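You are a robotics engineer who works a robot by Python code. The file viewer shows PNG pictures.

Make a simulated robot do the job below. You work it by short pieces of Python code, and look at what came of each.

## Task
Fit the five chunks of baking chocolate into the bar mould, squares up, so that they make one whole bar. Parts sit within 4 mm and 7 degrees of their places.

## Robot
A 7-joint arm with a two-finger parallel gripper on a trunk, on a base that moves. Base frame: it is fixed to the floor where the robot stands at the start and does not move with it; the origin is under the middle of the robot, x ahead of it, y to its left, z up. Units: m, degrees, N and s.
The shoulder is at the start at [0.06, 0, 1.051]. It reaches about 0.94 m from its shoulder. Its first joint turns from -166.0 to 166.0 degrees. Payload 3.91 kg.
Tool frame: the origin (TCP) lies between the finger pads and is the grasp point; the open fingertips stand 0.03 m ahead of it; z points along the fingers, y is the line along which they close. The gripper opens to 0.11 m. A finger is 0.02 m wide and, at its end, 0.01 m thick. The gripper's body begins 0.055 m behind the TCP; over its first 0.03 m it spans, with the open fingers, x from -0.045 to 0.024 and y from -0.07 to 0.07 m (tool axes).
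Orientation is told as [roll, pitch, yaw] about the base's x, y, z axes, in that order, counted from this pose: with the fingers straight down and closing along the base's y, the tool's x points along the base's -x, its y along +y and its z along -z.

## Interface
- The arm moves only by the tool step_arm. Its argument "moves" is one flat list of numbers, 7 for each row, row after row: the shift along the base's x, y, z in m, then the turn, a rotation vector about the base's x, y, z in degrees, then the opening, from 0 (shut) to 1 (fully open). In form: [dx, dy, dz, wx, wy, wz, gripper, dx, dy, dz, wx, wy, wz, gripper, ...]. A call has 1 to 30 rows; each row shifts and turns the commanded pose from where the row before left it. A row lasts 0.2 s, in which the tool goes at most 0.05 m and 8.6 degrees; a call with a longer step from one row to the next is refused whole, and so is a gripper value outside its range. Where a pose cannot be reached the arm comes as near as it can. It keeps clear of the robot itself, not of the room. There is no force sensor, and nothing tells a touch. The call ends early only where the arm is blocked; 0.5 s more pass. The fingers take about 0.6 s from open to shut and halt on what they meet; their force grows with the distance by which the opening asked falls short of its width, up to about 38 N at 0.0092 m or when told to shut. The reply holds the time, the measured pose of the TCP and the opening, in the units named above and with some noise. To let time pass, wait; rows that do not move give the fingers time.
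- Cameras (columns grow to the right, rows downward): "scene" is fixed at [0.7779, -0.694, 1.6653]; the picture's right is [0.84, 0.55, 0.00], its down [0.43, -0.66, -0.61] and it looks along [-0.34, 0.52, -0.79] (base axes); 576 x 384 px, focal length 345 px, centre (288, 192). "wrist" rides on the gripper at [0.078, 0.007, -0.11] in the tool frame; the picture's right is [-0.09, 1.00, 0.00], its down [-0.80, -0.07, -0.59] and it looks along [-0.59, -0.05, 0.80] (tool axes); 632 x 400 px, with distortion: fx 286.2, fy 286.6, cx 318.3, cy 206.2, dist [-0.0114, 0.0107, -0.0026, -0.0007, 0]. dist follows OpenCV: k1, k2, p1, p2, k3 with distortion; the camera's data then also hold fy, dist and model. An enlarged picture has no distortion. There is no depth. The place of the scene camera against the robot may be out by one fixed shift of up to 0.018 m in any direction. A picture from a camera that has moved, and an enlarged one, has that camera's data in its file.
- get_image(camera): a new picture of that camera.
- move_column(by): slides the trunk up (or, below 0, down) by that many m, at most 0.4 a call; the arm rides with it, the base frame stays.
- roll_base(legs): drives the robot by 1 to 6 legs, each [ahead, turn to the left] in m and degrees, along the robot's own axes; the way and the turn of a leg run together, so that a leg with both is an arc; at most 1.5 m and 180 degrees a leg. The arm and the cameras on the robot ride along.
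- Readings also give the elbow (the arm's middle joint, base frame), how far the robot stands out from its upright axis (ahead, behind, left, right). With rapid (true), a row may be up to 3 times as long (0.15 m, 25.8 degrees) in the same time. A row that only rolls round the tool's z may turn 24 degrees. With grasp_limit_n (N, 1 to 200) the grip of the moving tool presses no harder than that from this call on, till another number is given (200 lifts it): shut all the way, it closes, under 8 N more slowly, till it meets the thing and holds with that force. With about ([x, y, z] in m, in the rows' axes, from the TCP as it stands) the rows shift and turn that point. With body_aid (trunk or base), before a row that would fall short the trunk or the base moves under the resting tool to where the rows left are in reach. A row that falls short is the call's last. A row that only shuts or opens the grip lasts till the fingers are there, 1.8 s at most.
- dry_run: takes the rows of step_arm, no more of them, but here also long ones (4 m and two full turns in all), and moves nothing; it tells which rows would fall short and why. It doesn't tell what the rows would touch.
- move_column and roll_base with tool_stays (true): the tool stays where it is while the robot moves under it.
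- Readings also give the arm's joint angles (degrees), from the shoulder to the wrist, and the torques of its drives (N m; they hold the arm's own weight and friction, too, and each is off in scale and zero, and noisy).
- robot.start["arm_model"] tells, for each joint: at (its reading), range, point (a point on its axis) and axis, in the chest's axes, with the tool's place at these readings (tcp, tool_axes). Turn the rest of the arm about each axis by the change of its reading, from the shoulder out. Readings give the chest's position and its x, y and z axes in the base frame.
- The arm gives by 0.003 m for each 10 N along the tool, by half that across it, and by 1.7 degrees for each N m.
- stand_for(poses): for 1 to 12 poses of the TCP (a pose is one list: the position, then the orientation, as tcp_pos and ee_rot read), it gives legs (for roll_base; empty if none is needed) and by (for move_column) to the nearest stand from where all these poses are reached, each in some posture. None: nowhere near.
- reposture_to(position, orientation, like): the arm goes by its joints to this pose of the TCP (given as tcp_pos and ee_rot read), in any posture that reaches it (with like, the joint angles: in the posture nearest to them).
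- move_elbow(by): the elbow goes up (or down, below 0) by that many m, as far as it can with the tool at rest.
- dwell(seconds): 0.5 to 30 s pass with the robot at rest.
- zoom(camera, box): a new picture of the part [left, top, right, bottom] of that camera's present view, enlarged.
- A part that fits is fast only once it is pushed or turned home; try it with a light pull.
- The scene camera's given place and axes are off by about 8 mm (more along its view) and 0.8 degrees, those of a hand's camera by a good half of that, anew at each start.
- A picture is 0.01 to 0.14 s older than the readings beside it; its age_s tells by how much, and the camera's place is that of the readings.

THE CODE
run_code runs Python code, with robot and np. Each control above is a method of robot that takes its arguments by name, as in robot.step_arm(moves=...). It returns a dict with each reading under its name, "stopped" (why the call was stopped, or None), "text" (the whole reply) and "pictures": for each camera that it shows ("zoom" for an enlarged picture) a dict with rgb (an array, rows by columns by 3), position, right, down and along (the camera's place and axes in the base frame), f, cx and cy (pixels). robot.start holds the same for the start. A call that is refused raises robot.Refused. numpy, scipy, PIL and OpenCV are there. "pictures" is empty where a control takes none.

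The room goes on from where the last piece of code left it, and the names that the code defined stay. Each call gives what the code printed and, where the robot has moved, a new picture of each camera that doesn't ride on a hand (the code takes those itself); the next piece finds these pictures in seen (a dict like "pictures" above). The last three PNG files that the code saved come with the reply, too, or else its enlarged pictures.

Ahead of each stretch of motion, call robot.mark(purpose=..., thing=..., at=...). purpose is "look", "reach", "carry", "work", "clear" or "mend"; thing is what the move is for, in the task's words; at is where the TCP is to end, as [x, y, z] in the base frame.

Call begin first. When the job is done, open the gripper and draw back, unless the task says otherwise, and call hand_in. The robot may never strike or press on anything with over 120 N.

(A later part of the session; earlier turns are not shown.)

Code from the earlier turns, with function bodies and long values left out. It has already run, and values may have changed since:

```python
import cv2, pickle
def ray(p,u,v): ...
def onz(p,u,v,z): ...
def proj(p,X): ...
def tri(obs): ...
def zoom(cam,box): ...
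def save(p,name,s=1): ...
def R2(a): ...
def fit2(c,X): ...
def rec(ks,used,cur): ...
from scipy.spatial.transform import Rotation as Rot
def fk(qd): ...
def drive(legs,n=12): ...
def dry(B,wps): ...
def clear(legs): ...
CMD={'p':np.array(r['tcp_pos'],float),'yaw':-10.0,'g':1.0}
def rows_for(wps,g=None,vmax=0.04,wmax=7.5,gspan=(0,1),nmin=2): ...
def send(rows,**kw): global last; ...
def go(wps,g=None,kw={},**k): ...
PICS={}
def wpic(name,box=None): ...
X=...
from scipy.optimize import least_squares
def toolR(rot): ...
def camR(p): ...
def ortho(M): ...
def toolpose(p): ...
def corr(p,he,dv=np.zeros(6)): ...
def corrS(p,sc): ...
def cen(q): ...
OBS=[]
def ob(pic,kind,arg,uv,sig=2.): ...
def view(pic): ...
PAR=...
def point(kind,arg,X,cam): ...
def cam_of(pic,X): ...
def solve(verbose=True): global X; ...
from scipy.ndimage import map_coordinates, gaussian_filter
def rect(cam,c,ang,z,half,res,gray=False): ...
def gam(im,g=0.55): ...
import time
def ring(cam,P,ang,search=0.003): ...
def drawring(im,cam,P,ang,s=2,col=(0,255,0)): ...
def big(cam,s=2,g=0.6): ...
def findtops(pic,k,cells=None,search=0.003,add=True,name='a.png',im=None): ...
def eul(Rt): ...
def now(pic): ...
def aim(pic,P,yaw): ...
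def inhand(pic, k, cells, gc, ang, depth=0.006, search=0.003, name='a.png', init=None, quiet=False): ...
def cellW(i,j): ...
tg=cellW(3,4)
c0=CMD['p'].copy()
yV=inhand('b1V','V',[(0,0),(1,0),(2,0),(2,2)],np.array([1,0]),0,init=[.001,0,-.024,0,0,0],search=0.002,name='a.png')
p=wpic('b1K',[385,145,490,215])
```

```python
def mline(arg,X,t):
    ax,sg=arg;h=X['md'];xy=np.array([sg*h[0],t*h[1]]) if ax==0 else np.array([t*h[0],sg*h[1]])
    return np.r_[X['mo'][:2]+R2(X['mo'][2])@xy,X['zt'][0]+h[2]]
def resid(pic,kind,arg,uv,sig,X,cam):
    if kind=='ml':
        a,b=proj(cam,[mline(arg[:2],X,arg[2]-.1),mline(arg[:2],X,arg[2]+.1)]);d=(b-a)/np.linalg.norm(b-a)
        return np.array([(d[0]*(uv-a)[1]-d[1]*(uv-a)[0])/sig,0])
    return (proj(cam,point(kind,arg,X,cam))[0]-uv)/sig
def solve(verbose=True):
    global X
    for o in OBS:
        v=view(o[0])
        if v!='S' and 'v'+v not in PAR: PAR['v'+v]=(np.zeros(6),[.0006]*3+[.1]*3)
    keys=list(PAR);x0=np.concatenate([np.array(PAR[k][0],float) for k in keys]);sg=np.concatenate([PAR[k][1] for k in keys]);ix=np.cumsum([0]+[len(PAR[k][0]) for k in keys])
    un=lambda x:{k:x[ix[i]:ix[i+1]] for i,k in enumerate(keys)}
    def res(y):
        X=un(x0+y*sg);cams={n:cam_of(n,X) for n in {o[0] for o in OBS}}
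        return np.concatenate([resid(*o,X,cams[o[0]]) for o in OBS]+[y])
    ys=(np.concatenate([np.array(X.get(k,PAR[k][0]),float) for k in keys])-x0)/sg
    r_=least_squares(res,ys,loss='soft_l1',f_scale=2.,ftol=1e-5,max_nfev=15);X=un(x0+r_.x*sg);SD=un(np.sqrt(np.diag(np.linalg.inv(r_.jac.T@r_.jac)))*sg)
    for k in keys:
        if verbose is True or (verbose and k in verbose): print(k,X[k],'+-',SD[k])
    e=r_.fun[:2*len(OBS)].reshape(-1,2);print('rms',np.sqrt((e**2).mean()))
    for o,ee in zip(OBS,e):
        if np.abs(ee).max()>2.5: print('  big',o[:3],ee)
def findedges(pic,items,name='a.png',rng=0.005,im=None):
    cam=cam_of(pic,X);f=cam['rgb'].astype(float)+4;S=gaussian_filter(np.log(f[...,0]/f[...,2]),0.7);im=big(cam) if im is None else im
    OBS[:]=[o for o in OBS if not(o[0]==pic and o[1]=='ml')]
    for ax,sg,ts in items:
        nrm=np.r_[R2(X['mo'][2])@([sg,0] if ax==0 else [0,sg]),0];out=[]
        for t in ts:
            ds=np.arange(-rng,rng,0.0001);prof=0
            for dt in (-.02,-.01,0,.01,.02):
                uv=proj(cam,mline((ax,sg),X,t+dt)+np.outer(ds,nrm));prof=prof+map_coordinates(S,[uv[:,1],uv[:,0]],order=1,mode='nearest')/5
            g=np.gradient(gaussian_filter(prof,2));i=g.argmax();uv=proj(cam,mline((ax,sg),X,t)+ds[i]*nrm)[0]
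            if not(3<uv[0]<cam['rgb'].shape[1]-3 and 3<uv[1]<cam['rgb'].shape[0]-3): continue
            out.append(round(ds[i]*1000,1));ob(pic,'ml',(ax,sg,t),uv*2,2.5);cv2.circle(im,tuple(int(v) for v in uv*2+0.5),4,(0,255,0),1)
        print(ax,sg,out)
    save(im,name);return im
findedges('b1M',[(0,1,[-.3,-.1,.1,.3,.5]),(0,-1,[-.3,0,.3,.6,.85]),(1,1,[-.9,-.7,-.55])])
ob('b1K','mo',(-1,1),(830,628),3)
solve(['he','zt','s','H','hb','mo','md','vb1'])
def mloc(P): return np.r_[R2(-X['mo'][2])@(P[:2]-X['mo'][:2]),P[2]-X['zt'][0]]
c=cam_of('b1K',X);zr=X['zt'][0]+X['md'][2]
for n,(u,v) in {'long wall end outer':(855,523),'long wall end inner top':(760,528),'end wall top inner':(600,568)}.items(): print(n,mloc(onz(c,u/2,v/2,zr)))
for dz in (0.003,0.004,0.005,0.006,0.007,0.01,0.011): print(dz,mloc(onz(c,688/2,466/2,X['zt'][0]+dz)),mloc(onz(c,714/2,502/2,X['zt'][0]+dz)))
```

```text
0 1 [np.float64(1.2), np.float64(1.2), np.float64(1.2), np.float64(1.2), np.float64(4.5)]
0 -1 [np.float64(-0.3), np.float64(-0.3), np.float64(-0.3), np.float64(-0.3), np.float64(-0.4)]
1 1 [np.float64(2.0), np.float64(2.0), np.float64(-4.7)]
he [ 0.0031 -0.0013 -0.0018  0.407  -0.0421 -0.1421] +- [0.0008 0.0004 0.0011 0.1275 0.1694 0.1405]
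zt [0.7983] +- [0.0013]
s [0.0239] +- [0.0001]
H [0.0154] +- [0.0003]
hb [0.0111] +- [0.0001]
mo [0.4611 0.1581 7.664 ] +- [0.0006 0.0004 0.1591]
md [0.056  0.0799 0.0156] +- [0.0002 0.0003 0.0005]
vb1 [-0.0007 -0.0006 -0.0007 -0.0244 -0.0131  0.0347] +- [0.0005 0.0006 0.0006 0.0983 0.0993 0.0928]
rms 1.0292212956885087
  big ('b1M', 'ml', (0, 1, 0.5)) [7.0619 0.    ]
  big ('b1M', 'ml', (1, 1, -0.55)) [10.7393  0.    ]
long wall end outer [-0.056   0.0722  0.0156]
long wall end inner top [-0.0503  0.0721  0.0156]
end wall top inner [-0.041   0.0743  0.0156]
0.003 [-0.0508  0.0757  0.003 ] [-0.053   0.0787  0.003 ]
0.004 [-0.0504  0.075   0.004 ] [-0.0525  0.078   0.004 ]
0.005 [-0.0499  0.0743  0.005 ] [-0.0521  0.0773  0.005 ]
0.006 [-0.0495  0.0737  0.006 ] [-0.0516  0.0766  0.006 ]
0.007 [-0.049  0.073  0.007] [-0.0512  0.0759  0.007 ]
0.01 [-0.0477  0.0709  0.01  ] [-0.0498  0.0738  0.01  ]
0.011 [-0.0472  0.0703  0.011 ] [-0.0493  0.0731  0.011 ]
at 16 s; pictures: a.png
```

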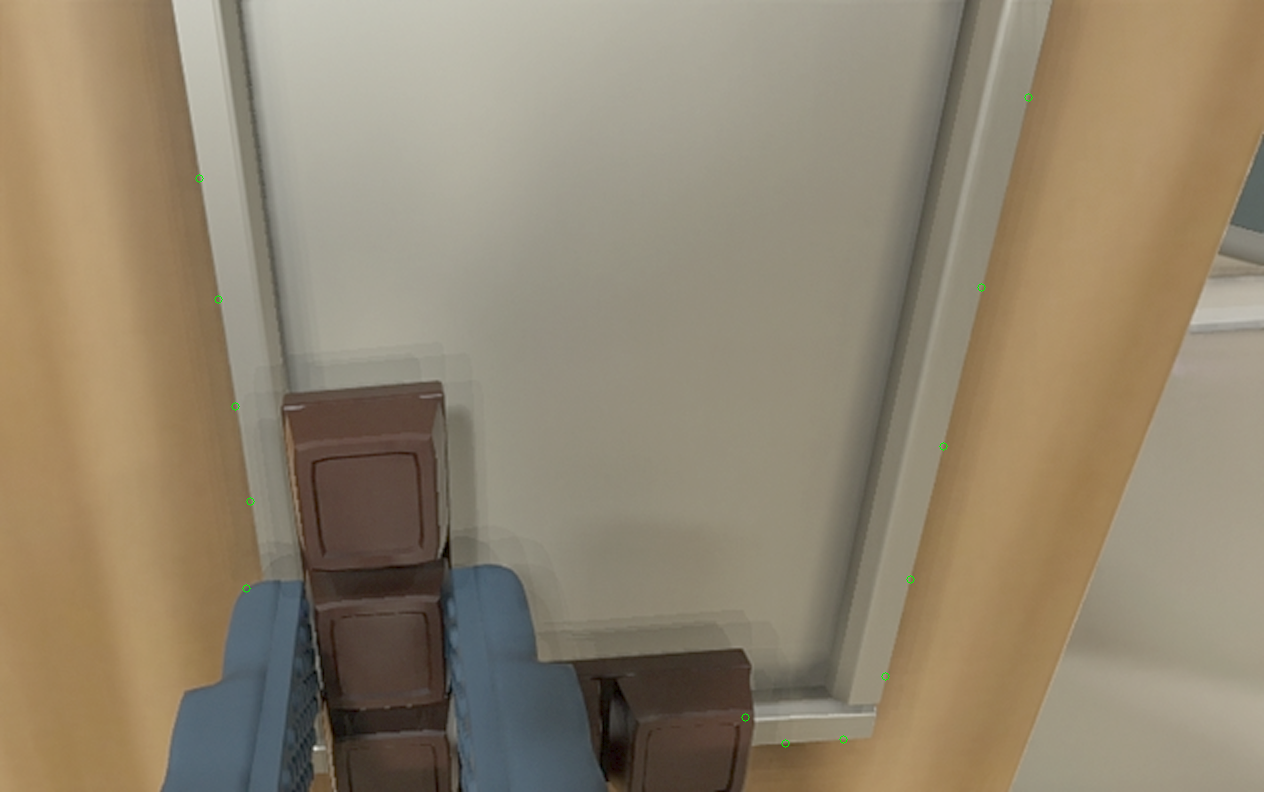

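```python
OBS[:]=[o for o in OBS if not(o[0]=='b1M' and o[1]=='ml' and o[2] in ((0,1,0.5),(1,1,-0.55)))]
solve(['he','zt','s','H','mo','md','vb1'])
FL=0.008
def held(pic,y):
    cam=cam_of(pic,X);Rh=cam['Rt']@np.diag([-1.,1,-1]);P=cam['T']+Rh@y[:3]
    e=Rot.from_matrix(Rh@Rot.from_euler('xyz',y[3:],degrees=True).as_matrix()).as_euler('xyz',degrees=True);return P,e
def placeaim(pic,y,ij,rot,up,bias=(0,0)):
    P,e=held(pic,y);tg=np.r_[cellW(*ij)+R2(X['mo'][2])@np.array(bias,float),X['zt'][0]+FL+X['H'][0]+up]
    da=(X['mo'][2]+rot-e[2]+180)%360-180;d=tg-P
    print('to go (mould axes, mm)',np.r_[R2(-X['mo'][2])@d[:2],d[2]]*1000,'turn',round(da,2),'tilt',e[:2])
    cp,cy=PICS[pic]['cmd'];return (*(cp+d),cy+da)
w=placeaim('b1V',yV,(3,4),90,0.0095)
robot.mark(purpose='carry',thing='V-shaped chunk of chocolate',at=[float(w[0]),float(w[1]),float(w[2]-0.0095)])
go([w],vmax=0.006);time.sleep(1.0)
p=wpic('b2V',[245,100,475,245]);p=wpic('b2M',[240,0,540,225])
yV=inhand('b2V','V',[(0,0),(1,0),(2,0),(2,2)],np.array([1,0]),0,init=[.001,0,-.024,0,0,0],search=0.001,name='a.png')
_=findedges('b2M',[(0,1,[-.3,-.1,.1,.3]),(0,-1,[-.3,0,.3,.6,.85]),(1,1,[-.92,-.75])],name='b.png',rng=0.003)
solve(['he','zt','mo','vb2']);w=placeaim('b2V',yV,(3,4),90,0.0)
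```

```text
he [ 0.0033 -0.0012 -0.002   0.3985 -0.0575 -0.1302] +- [0.0008 0.0004 0.0011 0.1276 0.1696 0.1405]
zt [0.7986] +- [0.0013]
s [0.0239] +- [0.0001]
H [0.0154] +- [0.0003]
mo [0.461  0.1581 7.6862] +- [0.0006 0.0004 0.1593]
md [0.0559 0.0799 0.0156] +- [0.0002 0.0003 0.0005]
vb1 [-0.0007 -0.0007 -0.0007 -0.0199 -0.0043  0.0085] +- [0.0005 0.0006 0.0006 0.0979 0.0991 0.0912]
rms 0.4285627728447828
to go (mould axes, mm) [  0.4083  -0.2658 -12.715 ] turn -0.02 tilt [0.1635 0.2062]
stopped None t 17.2 tcp [0.4917, 0.1972, 0.8554] [0.2, 0.0, 97.6] open 0.0208 | cmd [0.4921 0.1979 0.8553] 97.74
  q [-29.1, 30.1, 16.6, 127.0, -19.5, 25.2, -46.3] tq [-0.16, -15.34, 1.54, -4.59, 0.1, 0.07, 0.05] elbow [0.3696, 0.0629, 1.3645] chest [0.103, -0.0087, 1.0522]
(0, 0) [ 0.  -0.1] -9.2
(1, 0) [ 0.3 -0.1] -9.8
(2, 0) [-0.1 -0.1] -8.5
(2, 2) [-0.1 -0.2] -9.0
in hand [  0.9645  -0.1022 -23.8072] [-0.2655  0.2979 -0.0593] res 1.54
0 1 [np.float64(-0.3), np.float64(-0.3), np.float64(-0.4), np.float64(-0.3)]
0 -1 [np.float64(-0.0), np.float64(-0.0), np.float64(0.1), np.float64(0.1), np.float64(0.1)]
1 1 [np.float64(0.9), np.float64(0.9)]
he [ 0.0034 -0.0012 -0.0024  0.39   -0.025  -0.1137] +- [0.0007 0.0004 0.001  0.127  0.163  0.1381]
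zt [0.799] +- [0.0012]
mo [0.4609 0.1582 7.666 ] +- [0.0005 0.0004 0.155 ]
vb2 [ 0.0001 -0.0004  0.     -0.0205 -0.0053  0.011 ] +- [0.0004 0.0005 0.0005 0.0982 0.0986 0.0938]
rms 0.40783741326564604
to go (mould axes, mm) [ 0.5083 -0.0657 -9.3986] turn 0.02 tilt [-0.3112  0.2662]
at 17 s; pictures: scene, a.png, b.png
```

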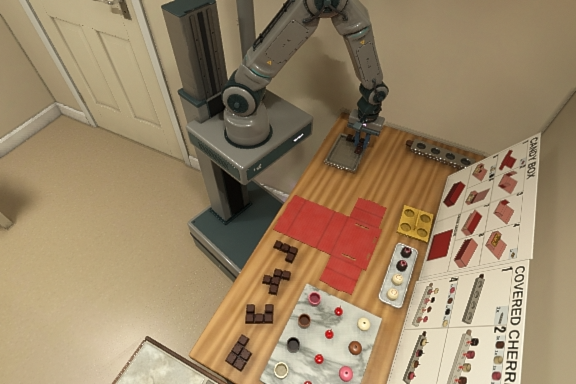

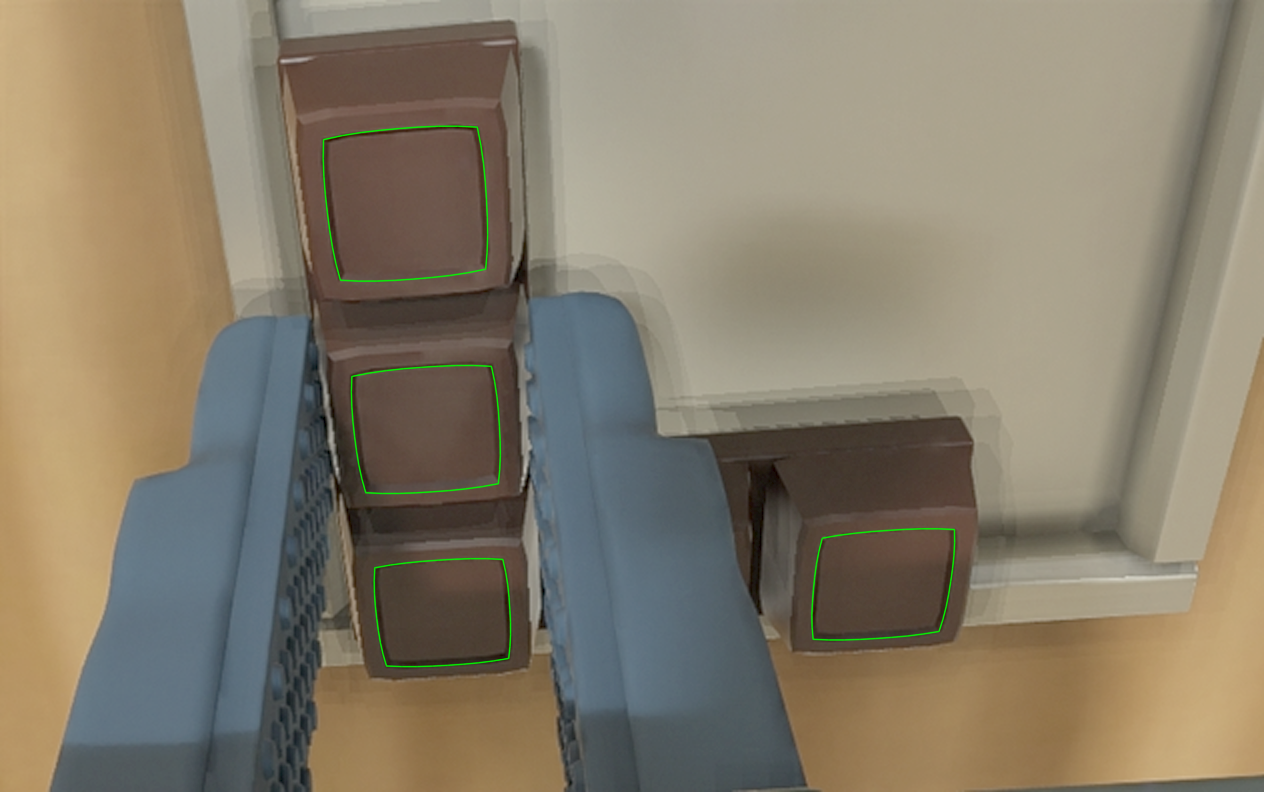

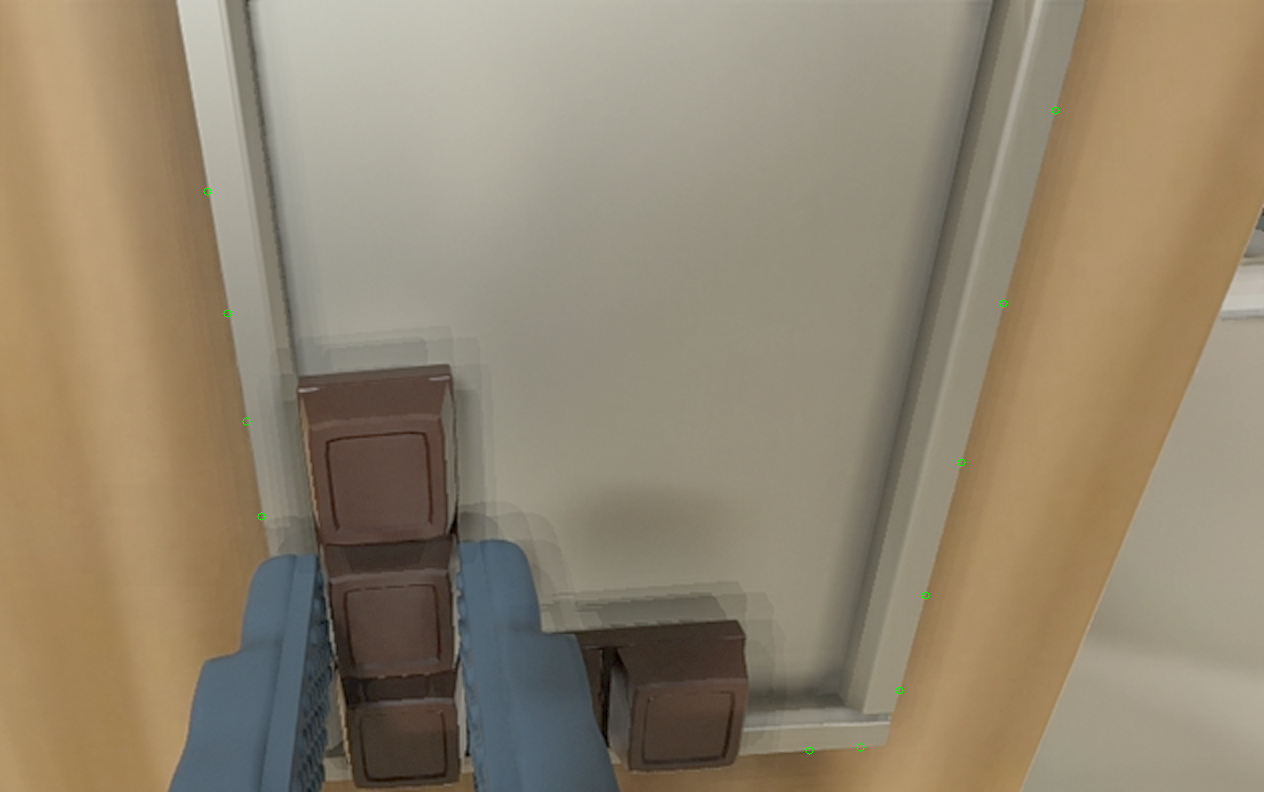

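```python
w=placeaim('b2V',yV,(3,4),90,0.0,bias=(0.0001,0.0002))
go([w],vmax=0.004);time.sleep(1.0)
p=wpic('b3V',[245,100,475,245]);p=wpic('b3M',[240,0,540,235])
yV=inhand('b3V','V',[(0,0),(1,0),(2,0),(2,2)],np.array([1,0]),0,init=[.001,0,-.024,0,0,0],search=0.0015,name='a.png')
_=findedges('b3M',[(0,1,[-.3,-.1,.1,.3]),(0,-1,[-.3,0,.3,.6,.85]),(1,1,[-.92,-.75])],name='b.png',rng=0.003)
solve(['he','zt','mo','vb3']);w=placeaim('b3V',yV,(3,4),90,0.0)
```

```text
to go (mould axes, mm) [ 0.6083  0.1343 -9.3986] turn 0.02 tilt [-0.3112  0.2662]
stopped None t 18.4 tcp [0.4923, 0.1967, 0.8458] [0.2, 0.0, 97.6] open 0.0208 | cmd [0.4927 0.1981 0.8459] 97.77
  q [-29.8, 31.5, 15.8, 127.0, -20.3, 23.9, -45.7] tq [-0.57, -16.09, 1.22, -4.31, -0.03, -0.06, 0.07] elbow [0.3721, 0.0667, 1.3561] chest [0.103, -0.0088, 1.0522]
(0, 0) [-0.1 -0.1] -9.1
(1, 0) [-0.1 -0.7] -10.0
(2, 0) [-0.1 -0.1] -8.6
(2, 2) [-0.1  0. ] -8.9
in hand [  0.3918  -0.2459 -23.1116] [ 0.0156  0.5627 -0.014 ] res 3.44
0 1 [np.float64(-0.4), np.float64(-0.4), np.float64(-0.4), np.float64(-0.4)]
0 -1 [np.float64(0.7), np.float64(0.7), np.float64(0.7), np.float64(0.6), np.float64(0.6)]
1 1 [np.float64(1.5), np.float64(1.5)]
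he [ 0.0036 -0.0012 -0.0027  0.3877 -0.0177 -0.1112] +- [0.0007 0.0004 0.001  0.1269 0.1581 0.1368]
zt [0.7994] +- [0.0012]
mo [0.4607 0.1582 7.6531] +- [0.0004 0.0004 0.1529]
vb3 [ 0.0003 -0.0005 -0.0003 -0.0123 -0.0195  0.027 ] +- [0.0004 0.0005 0.0004 0.0974 0.099  0.0945]
rms 0.3895914467743762
to go (mould axes, mm) [-0.7037  0.5145 -1.09  ] turn 0.1 tilt [0.0055 0.4529]
at 18 s; pictures: scene, a.png, b.png
```

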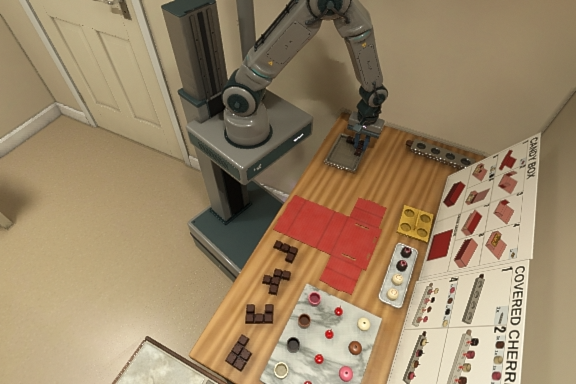

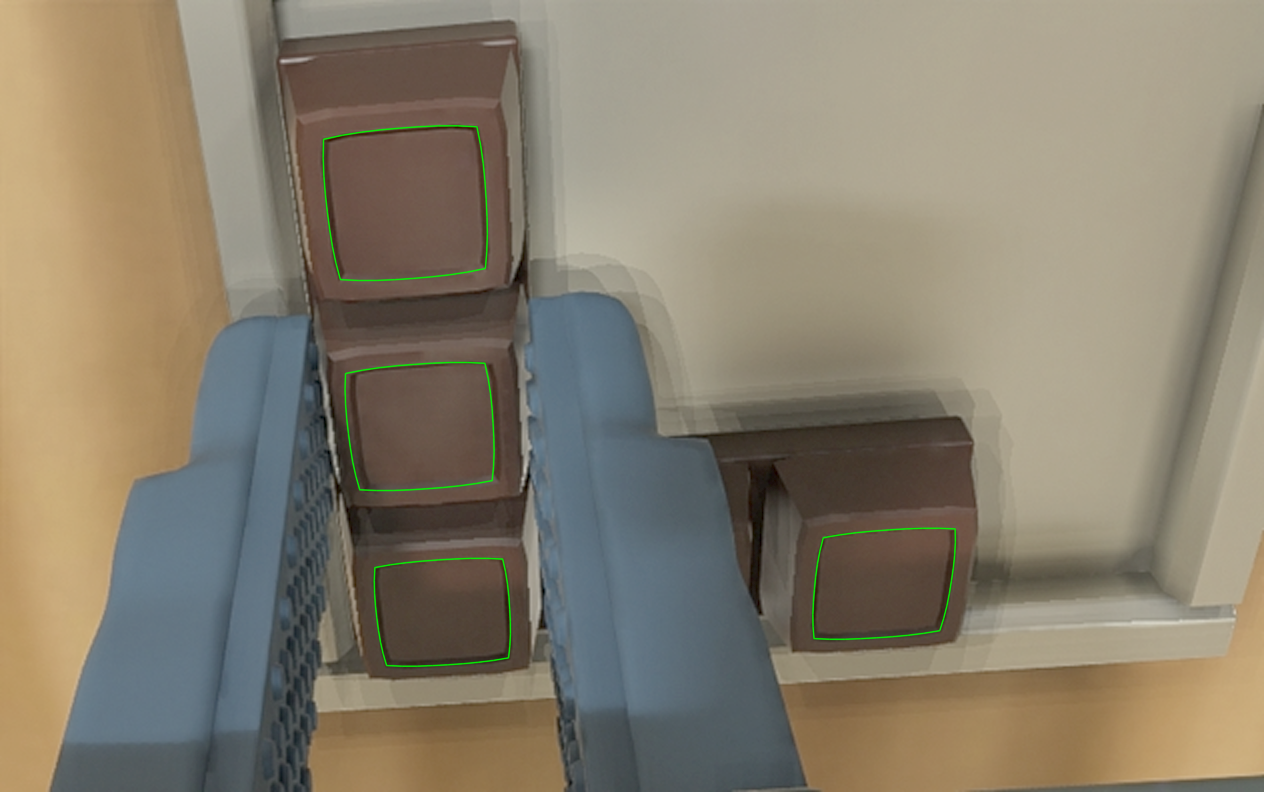

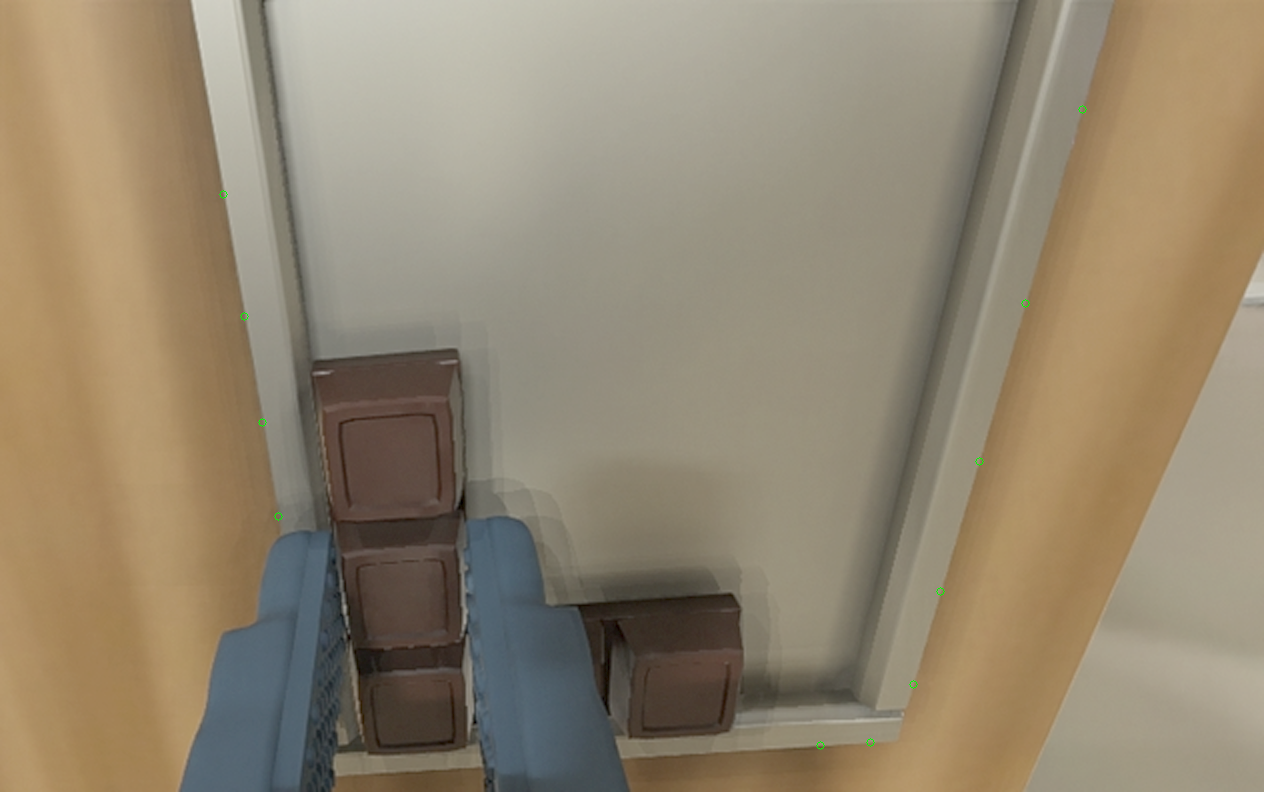

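```python
robot.mark(purpose='clear',thing='V-shaped chunk of chocolate',at=[0.492,0.198,0.875])
send([[0,0,0,0,0,0,0.30]])
c0=CMD['p'].copy()
G=point('top',('F',(-1,0)),X,None);print(G)
robot.mark(purpose='reach',thing='F-shaped chunk of chocolate',at=[float(G[0]),float(G[1]),0.839])
go([(c0[0],c0[1],0.875,97.7),(0.55,-0.08,0.92,60),(G[0]+0.008,G[1]+0.04,0.895,24),(G[0],G[1],0.868,X['F'][2])],g=0.38,vmax=0.035,gspan=(0.2,0.8))
time.sleep(1.0)
p=wpic('c1');save(big(p),'a.png');print(now('c1'))
save(zoom('scene',[310,120,382,180]),'b.png',2)
```

```text
stopped None t 19.0 tcp [0.4923, 0.1968, 0.8458] [0.2, 0.0, 97.6] open 0.0329 | cmd [0.4927 0.1981 0.8459] 97.77
  q [-29.8, 31.5, 15.8, 126.9, -20.3, 23.9, -45.6] tq [-0.05, -16.12, 1.53, -4.11, 0.06, -0.03, 0.02] elbow [0.3721, 0.0667, 1.3561] chest [0.1029, -0.0088, 1.0522]
[ 0.4993 -0.3889  0.8148]
stopped None t 23.8 tcp [0.4992, -0.3901, 0.8681] [0.2, 0.0, 20.1] open 0.0414 | cmd [ 0.4993 -0.3889  0.868 ] 20.04
  q [35.1, 37.5, -3.5, 105.6, 3.7, 37.3, -71.0] tq [-0.75, -20.03, -0.3, -5.64, -0.04, -0.09, 0.11] elbow [0.346, -0.208, 1.3308] chest [0.1028, -0.009, 1.0516]
(array([ 0.498 , -0.3893,  0.8692]), array([ 0.0987, -0.0625, 20.0341]))
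at 24 s; pictures: scene, a.png, b.png
```

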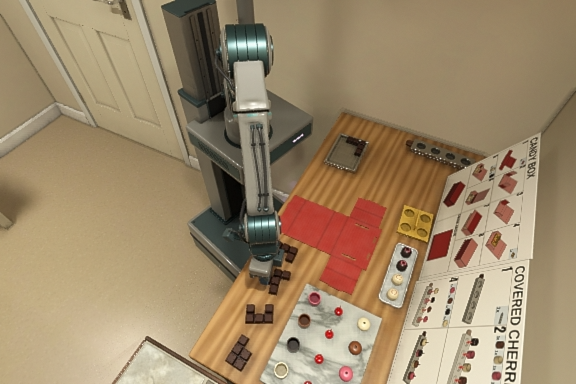

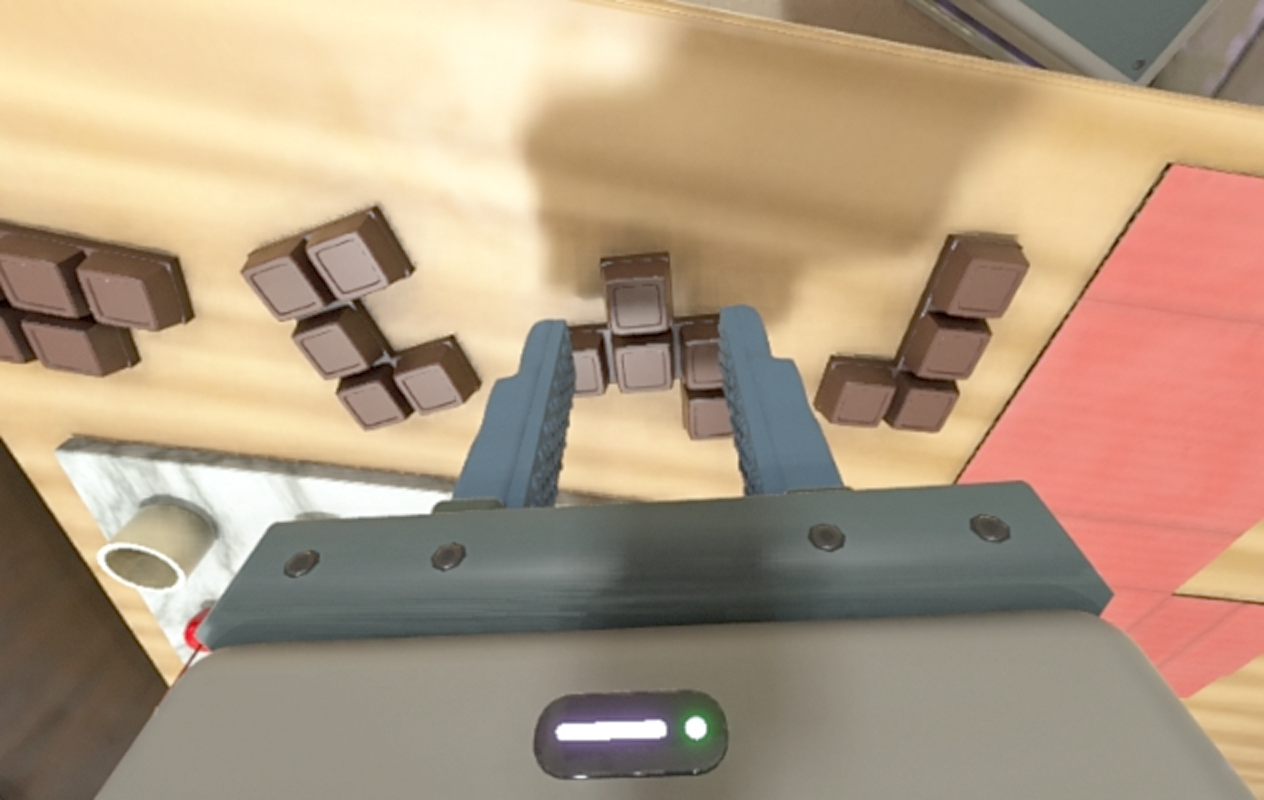

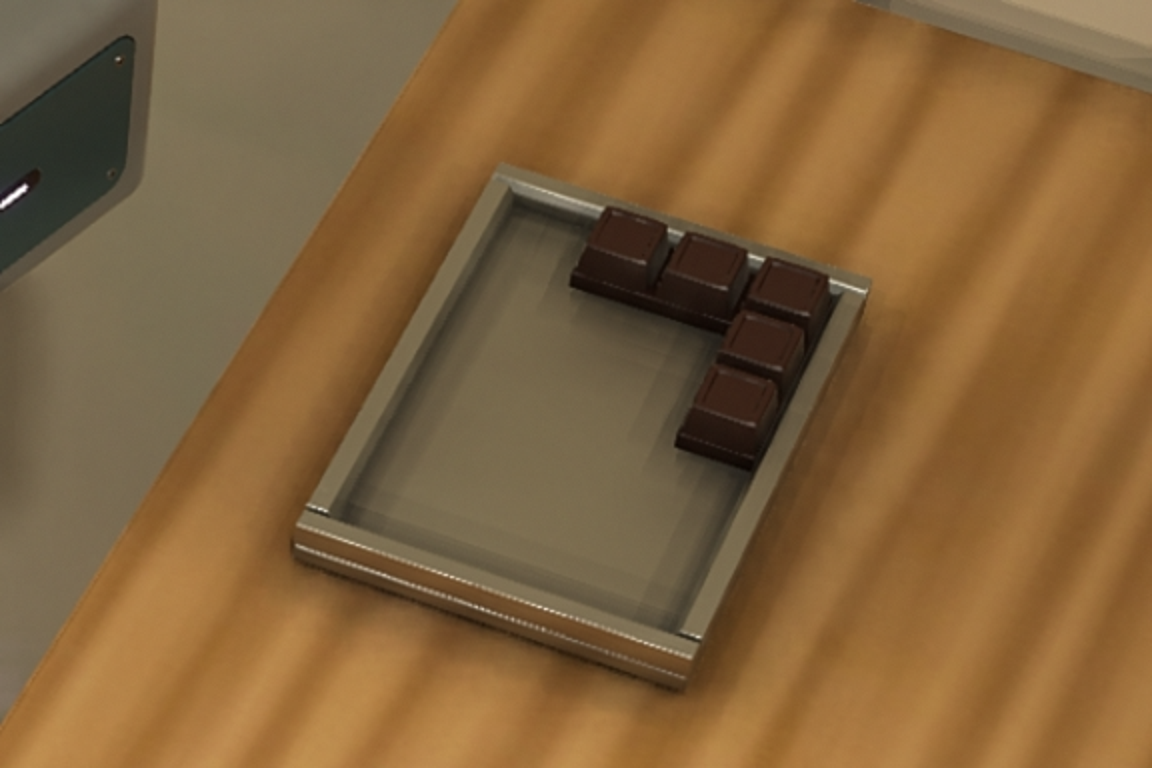

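```python
wpic('c1F',[265,115,395,230]);wpic('c1U',[110,95,250,225]);wpic('c1L',[395,105,525,225]);wpic('c1P',[0,100,120,200])
findtops('c1F','F',[(-1,0),(0,0)],search=0.004,name='a.png');findtops('c1U','U',search=0.005,name='b.png');findtops('c1L','L',search=0.005,name='c.png')
solve(['he','zt','F','U','L','vc1'])
```

```text
c1F F (-1, 0) [-1.  -2.2] -8.3
c1F F (0, 0) [-0.6 -2. ] -8.3
c1U U (0, 1) [-1.5 -2.9] -8.3
c1U U (0, 0) [-1.4 -3. ] -9.0
c1U U (1, 0) [-1.4 -2.6] -9.5
c1U U (2, 0) [-1.3 -2.3] -9.4
c1U U (2, 1) [-1.4 -2.6] -8.4
c1L L (0, 0) [-0.6 -1.1] -9.2
c1L L (1, 0) [-0.6 -1.1] -9.7
c1L L (2, 0) [-0.5 -1. ] -9.9
c1L L (2, -1) [-0.4 -1. ] -8.9
he [ 0.0034 -0.0013 -0.0026  0.3544  0.0049 -0.1005] +- [0.0006 0.0004 0.001  0.1069 0.1433 0.1021]
zt [0.7994] +- [0.0011]
L [ 0.4647 -0.2864  8.6418] +- [0.0006 0.0006 0.3032]
F [ 0.5215 -0.3829 20.2564] +- [0.0007 0.0006 0.4041]
U [ 0.5227 -0.5    33.4562] +- [0.0008 0.0007 0.2595]
vc1 [ 0.      0.0001 -0.0001  0.0027  0.0006 -0.0015] +- [0.0006 0.0006 0.0004 0.0905 0.0972 0.0863]
rms 0.4658376063738146
at 24 s; pictures: a.png, b.png, c.png
```

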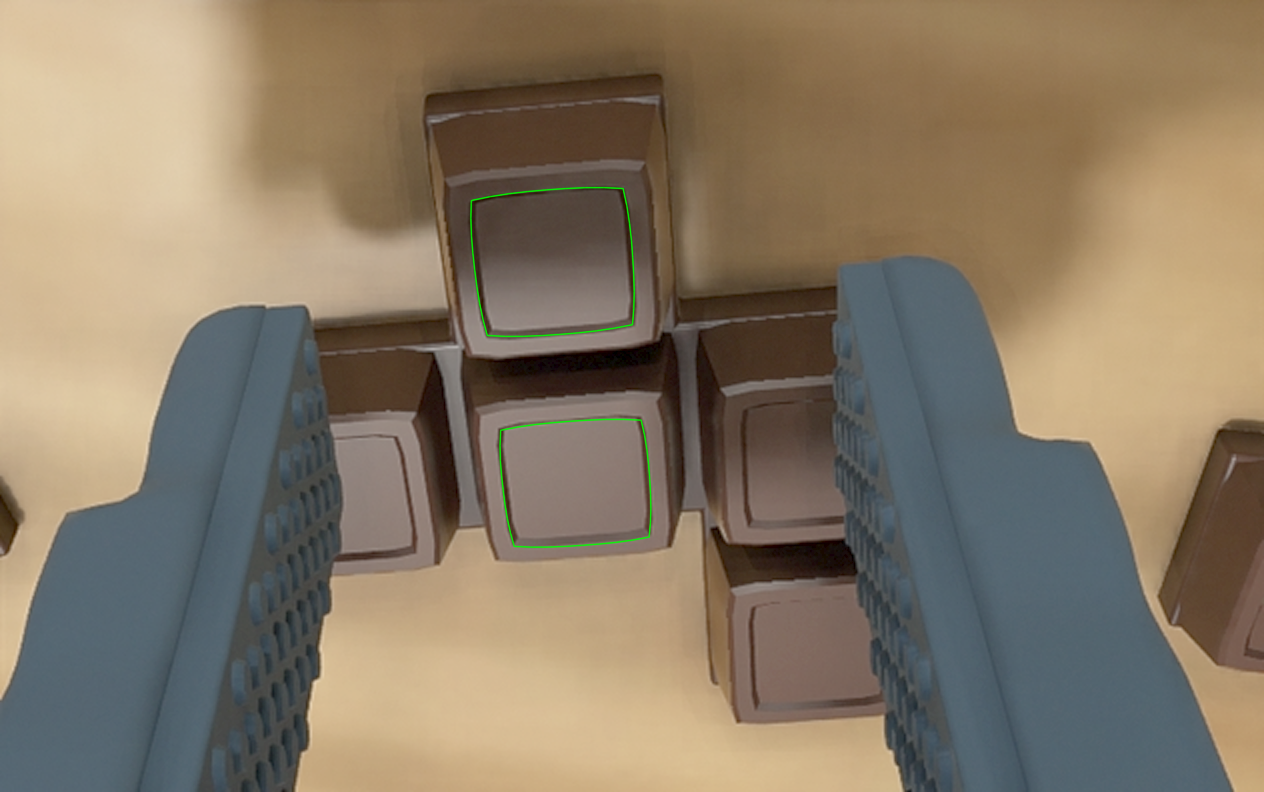

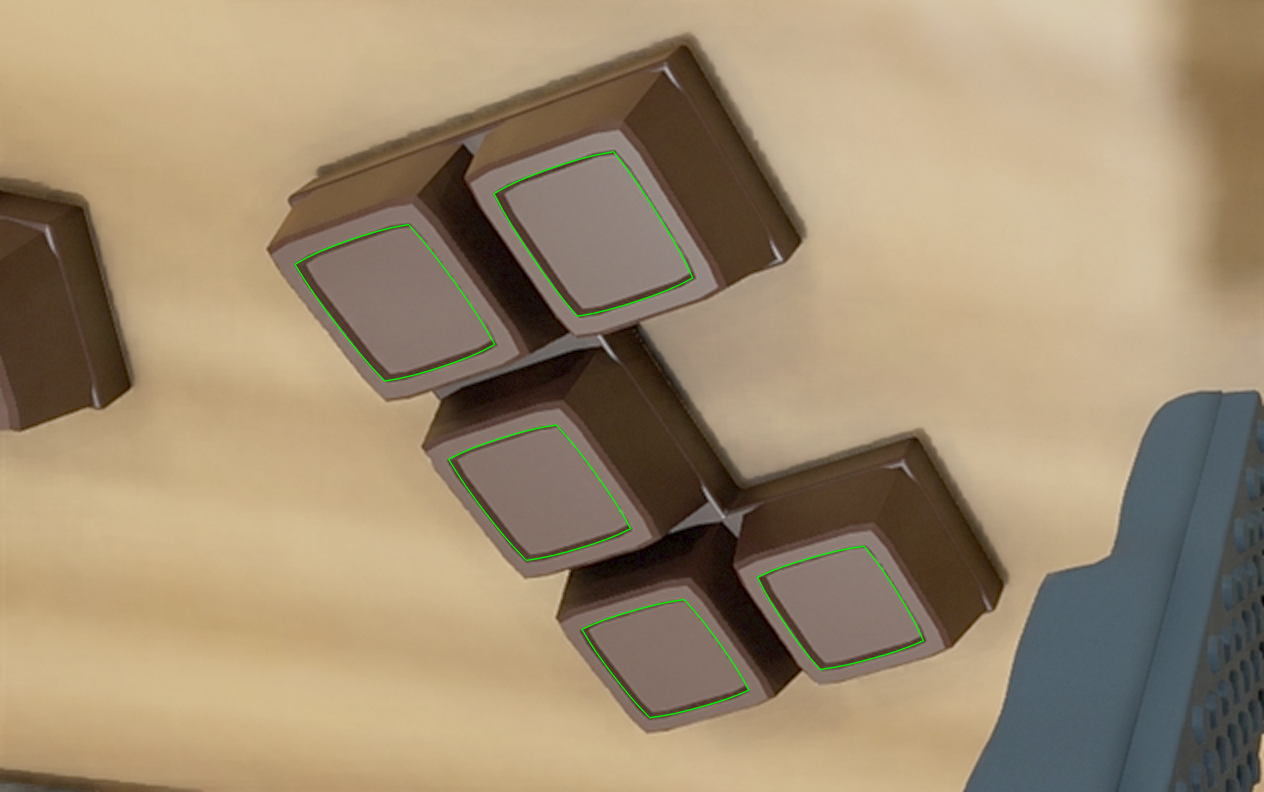

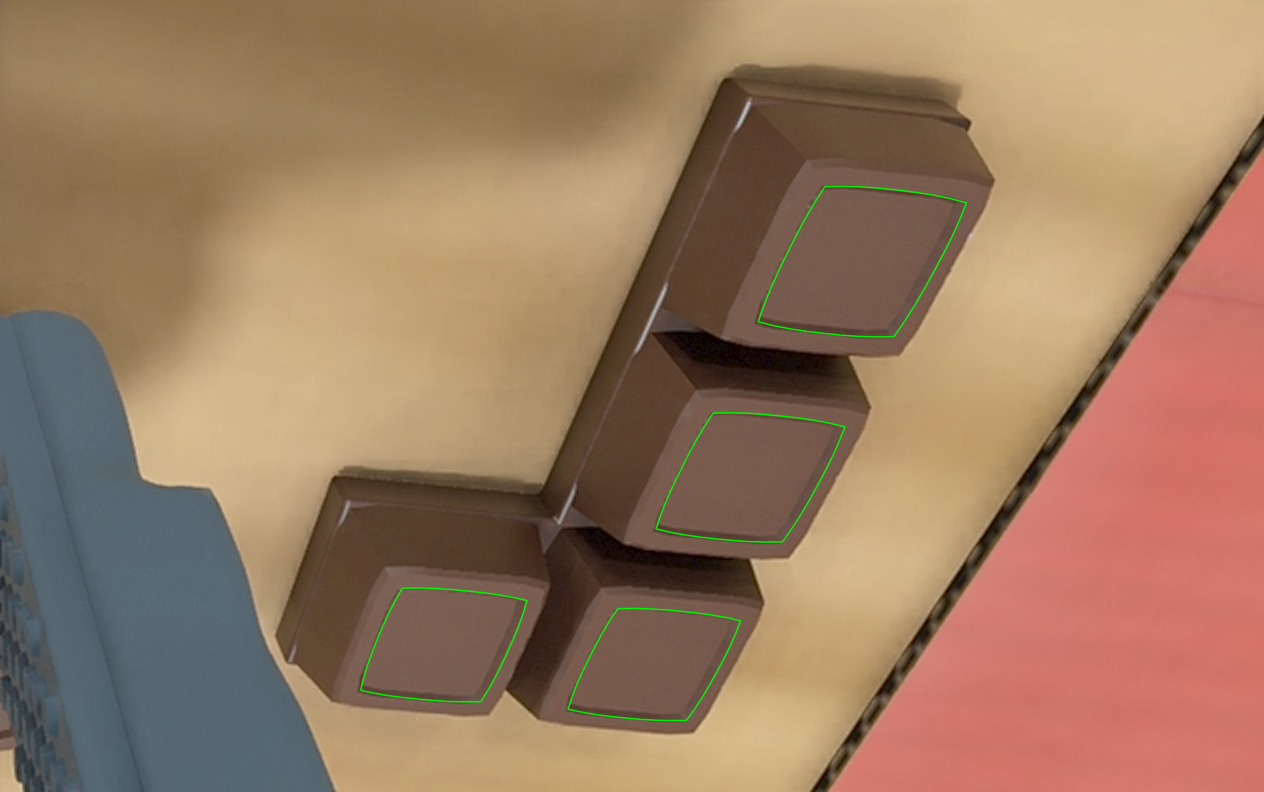

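```python
def aim2(pic,P,yaw,k=0.6):
    t_,e=now(pic);cp,cy=PICS[pic]['cmd'];return (*(np.array(P)+k*(cp-t_)),yaw+k*(cy-e[2]))
G=point('top',('F',(-1,0)),X,None)+[0,0,0.03-0.008]
w=aim2('c1F',G,X['F'][2]);print(G,w)
robot.mark(purpose='reach',thing='F-shaped chunk of chocolate',at=[float(v) for v in G])
go([(w[0],w[1],w[2]+0.015,w[3]),w],vmax=0.012);time.sleep(0.8)
p=wpic('c2F',[245,130,415,260]);yF=inhand('c2F','F',[(-1,0),(0,0)],np.array([-1,0]),0,depth=0.008,name='a.png');print(now('c2F'))
```

```text
[ 0.4991 -0.3911  0.8369] (np.float64(0.4999074941198905), np.float64(-0.39093223078269196), np.float64(0.8362146146483443), np.float64(20.26074309619277))
stopped None t 25.2 tcp [0.4984, -0.3911, 0.8366] [0.2, 0.0, 20.1] open 0.0414 | cmd [ 0.4999 -0.3909  0.8362] 20.26
  q [35.6, 41.1, -3.1, 105.5, 3.9, 33.7, -71.3] tq [-0.7, -20.61, -0.09, -5.29, 0.01, -0.03, 0.09] elbow [0.3562, -0.2186, 1.3145] chest [0.1029, -0.009, 1.0516]
(-1, 0) [-0.3 -0.7] -9.1
(0, 0) [-1.7 -0.6] -9.9
in hand [  0.4897  -0.7606 -23.423 ] [0.     3.0512 0.0991] res 0.59
(array([ 0.4989, -0.3913,  0.8376]), array([ 0.167 , -0.0497, 20.0444]))
at 25 s; pictures: scene, a.png
```

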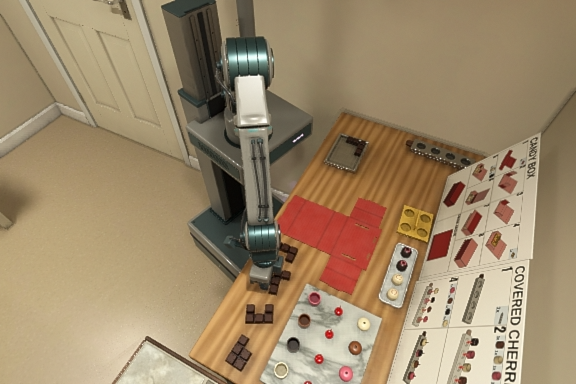

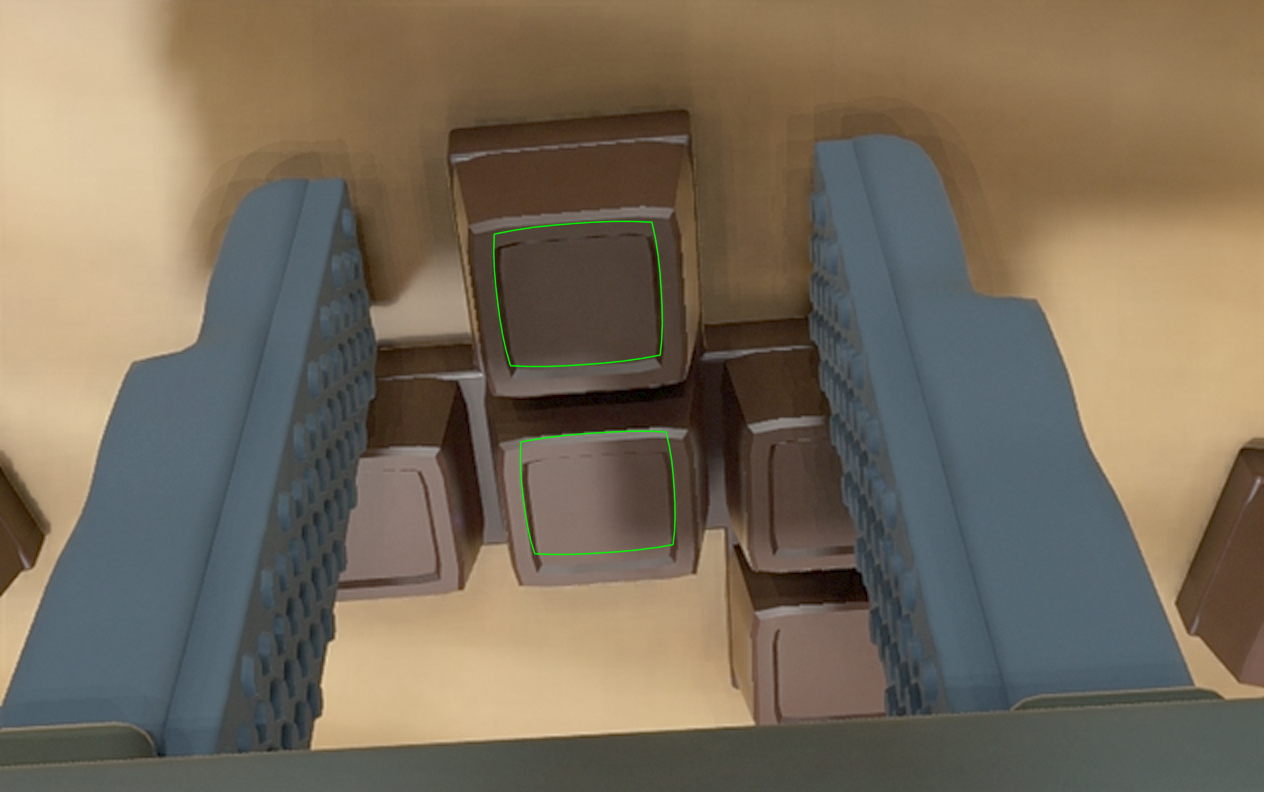

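```python
def ring(cam,P,ang,search=0.003):
    res=0.0001;half=0.010+search
    im=rect(cam,P[:2],ang,P[2],half,res).astype(np.float32).sum(2);L=gaussian_filter(np.log(im+25),0.9);n=L.shape[0]//2;m=int(search/res)
    gy,gx=np.mgrid[-m:m+1,-m:m+1];sides=[]
    for h0,hc in ((73.5,69.),(88.,83.)):
      for ax,sg in ((0,1),(0,-1),(1,1),(1,-1)):
        a=b=0;ts=np.arange(-60,61,5)
        for t in ts:
            h=h0-(h0-hc)*abs(t/hc)**2.5
            def S(hh):
                dx,dy=(sg*hh,t) if ax==0 else (t,sg*hh)
                return map_coordinates(L,[n+gy+dy,n+gx+dx],order=1)
            a=a+np.clip(S(h+2)-S(h-1.5),-.12,.12)
            if h0<80: b=b+np.clip((S(h+3)+S(h-4))/2-S(h-.5),-.12,.12)
        sides.append(np.maximum(np.abs(a),b)/len(ts))
    sc=np.sum(np.log(np.array(sides)+0.012),0);sc=gaussian_filter(sc,0.8)
    j,i=np.unravel_index(sc.argmax(),sc.shape);d=np.array([i-m,-(j-m)])*res
    return np.r_[P[:2]+R2(ang)@d,P[2]],sc.max(),d
yF=inhand('c2F','F',[(-1,0),(0,0)],np.array([-1,0]),0,depth=0.008,name='a.png')
_=inhand('b3V','V',[(0,0),(1,0),(2,0),(2,2)],np.array([1,0]),0,init=[.001,0,-.024,0,0,0],search=0.003,name='b.png')
send([[0.0002,-0.0006,0,0,0,0,0.28],[0,0,0,0,0,0,0.0],[0,0,0,0,0,0,0.0]],grasp_limit_n=18);time.sleep(0.6)
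p=wpic('c3F',[245,130,415,260]);yF=inhand('c3F','F',[(-1,0),(0,0)],np.array([-1,0]),0,depth=0.008,name='c.png')
```

```text
(-1, 0) [ 0.  -0.8] -19.2
(0, 0) [ 0.8 -0.6] -18.7
in hand [ -0.5129  -0.7567 -21.0816] [-0.     -1.689   0.5424] res 0.35
(0, 0) [ 0.  -0.1] -20.0
(1, 0) [0.1 0.6] -20.1
(2, 0) [0.  0.5] -19.7
(2, 2) [0.1 0.1] -20.3
in hand [  2.1111   0.2173 -25.8754] [ 0.7255 -1.2363  0.5631] res 2.65
stopped None t 26.8 tcp [0.4994, -0.3914, 0.837] [-0.1, -0.1, 20.1] open 0.021 | cmd [ 0.5001 -0.3915  0.8362] 20.26
  q [35.6, 41.1, -3.0, 105.5, 3.8, 33.4, -71.3] tq [0.35, -19.76, 0.1, -5.61, 0.1, -0.09, 0.03] elbow [0.3563, -0.2212, 1.3164] chest [0.1029, -0.009, 1.0516]
(-1, 0) [0.9 0. ] -18.4
(0, 0) [0.6 0.2] -19.0
in hand [  1.0093  -0.0065 -22.2078] [-0.      0.686   0.4464] res 0.14
at 27 s; pictures: scene, a.png, b.png, c.png
```

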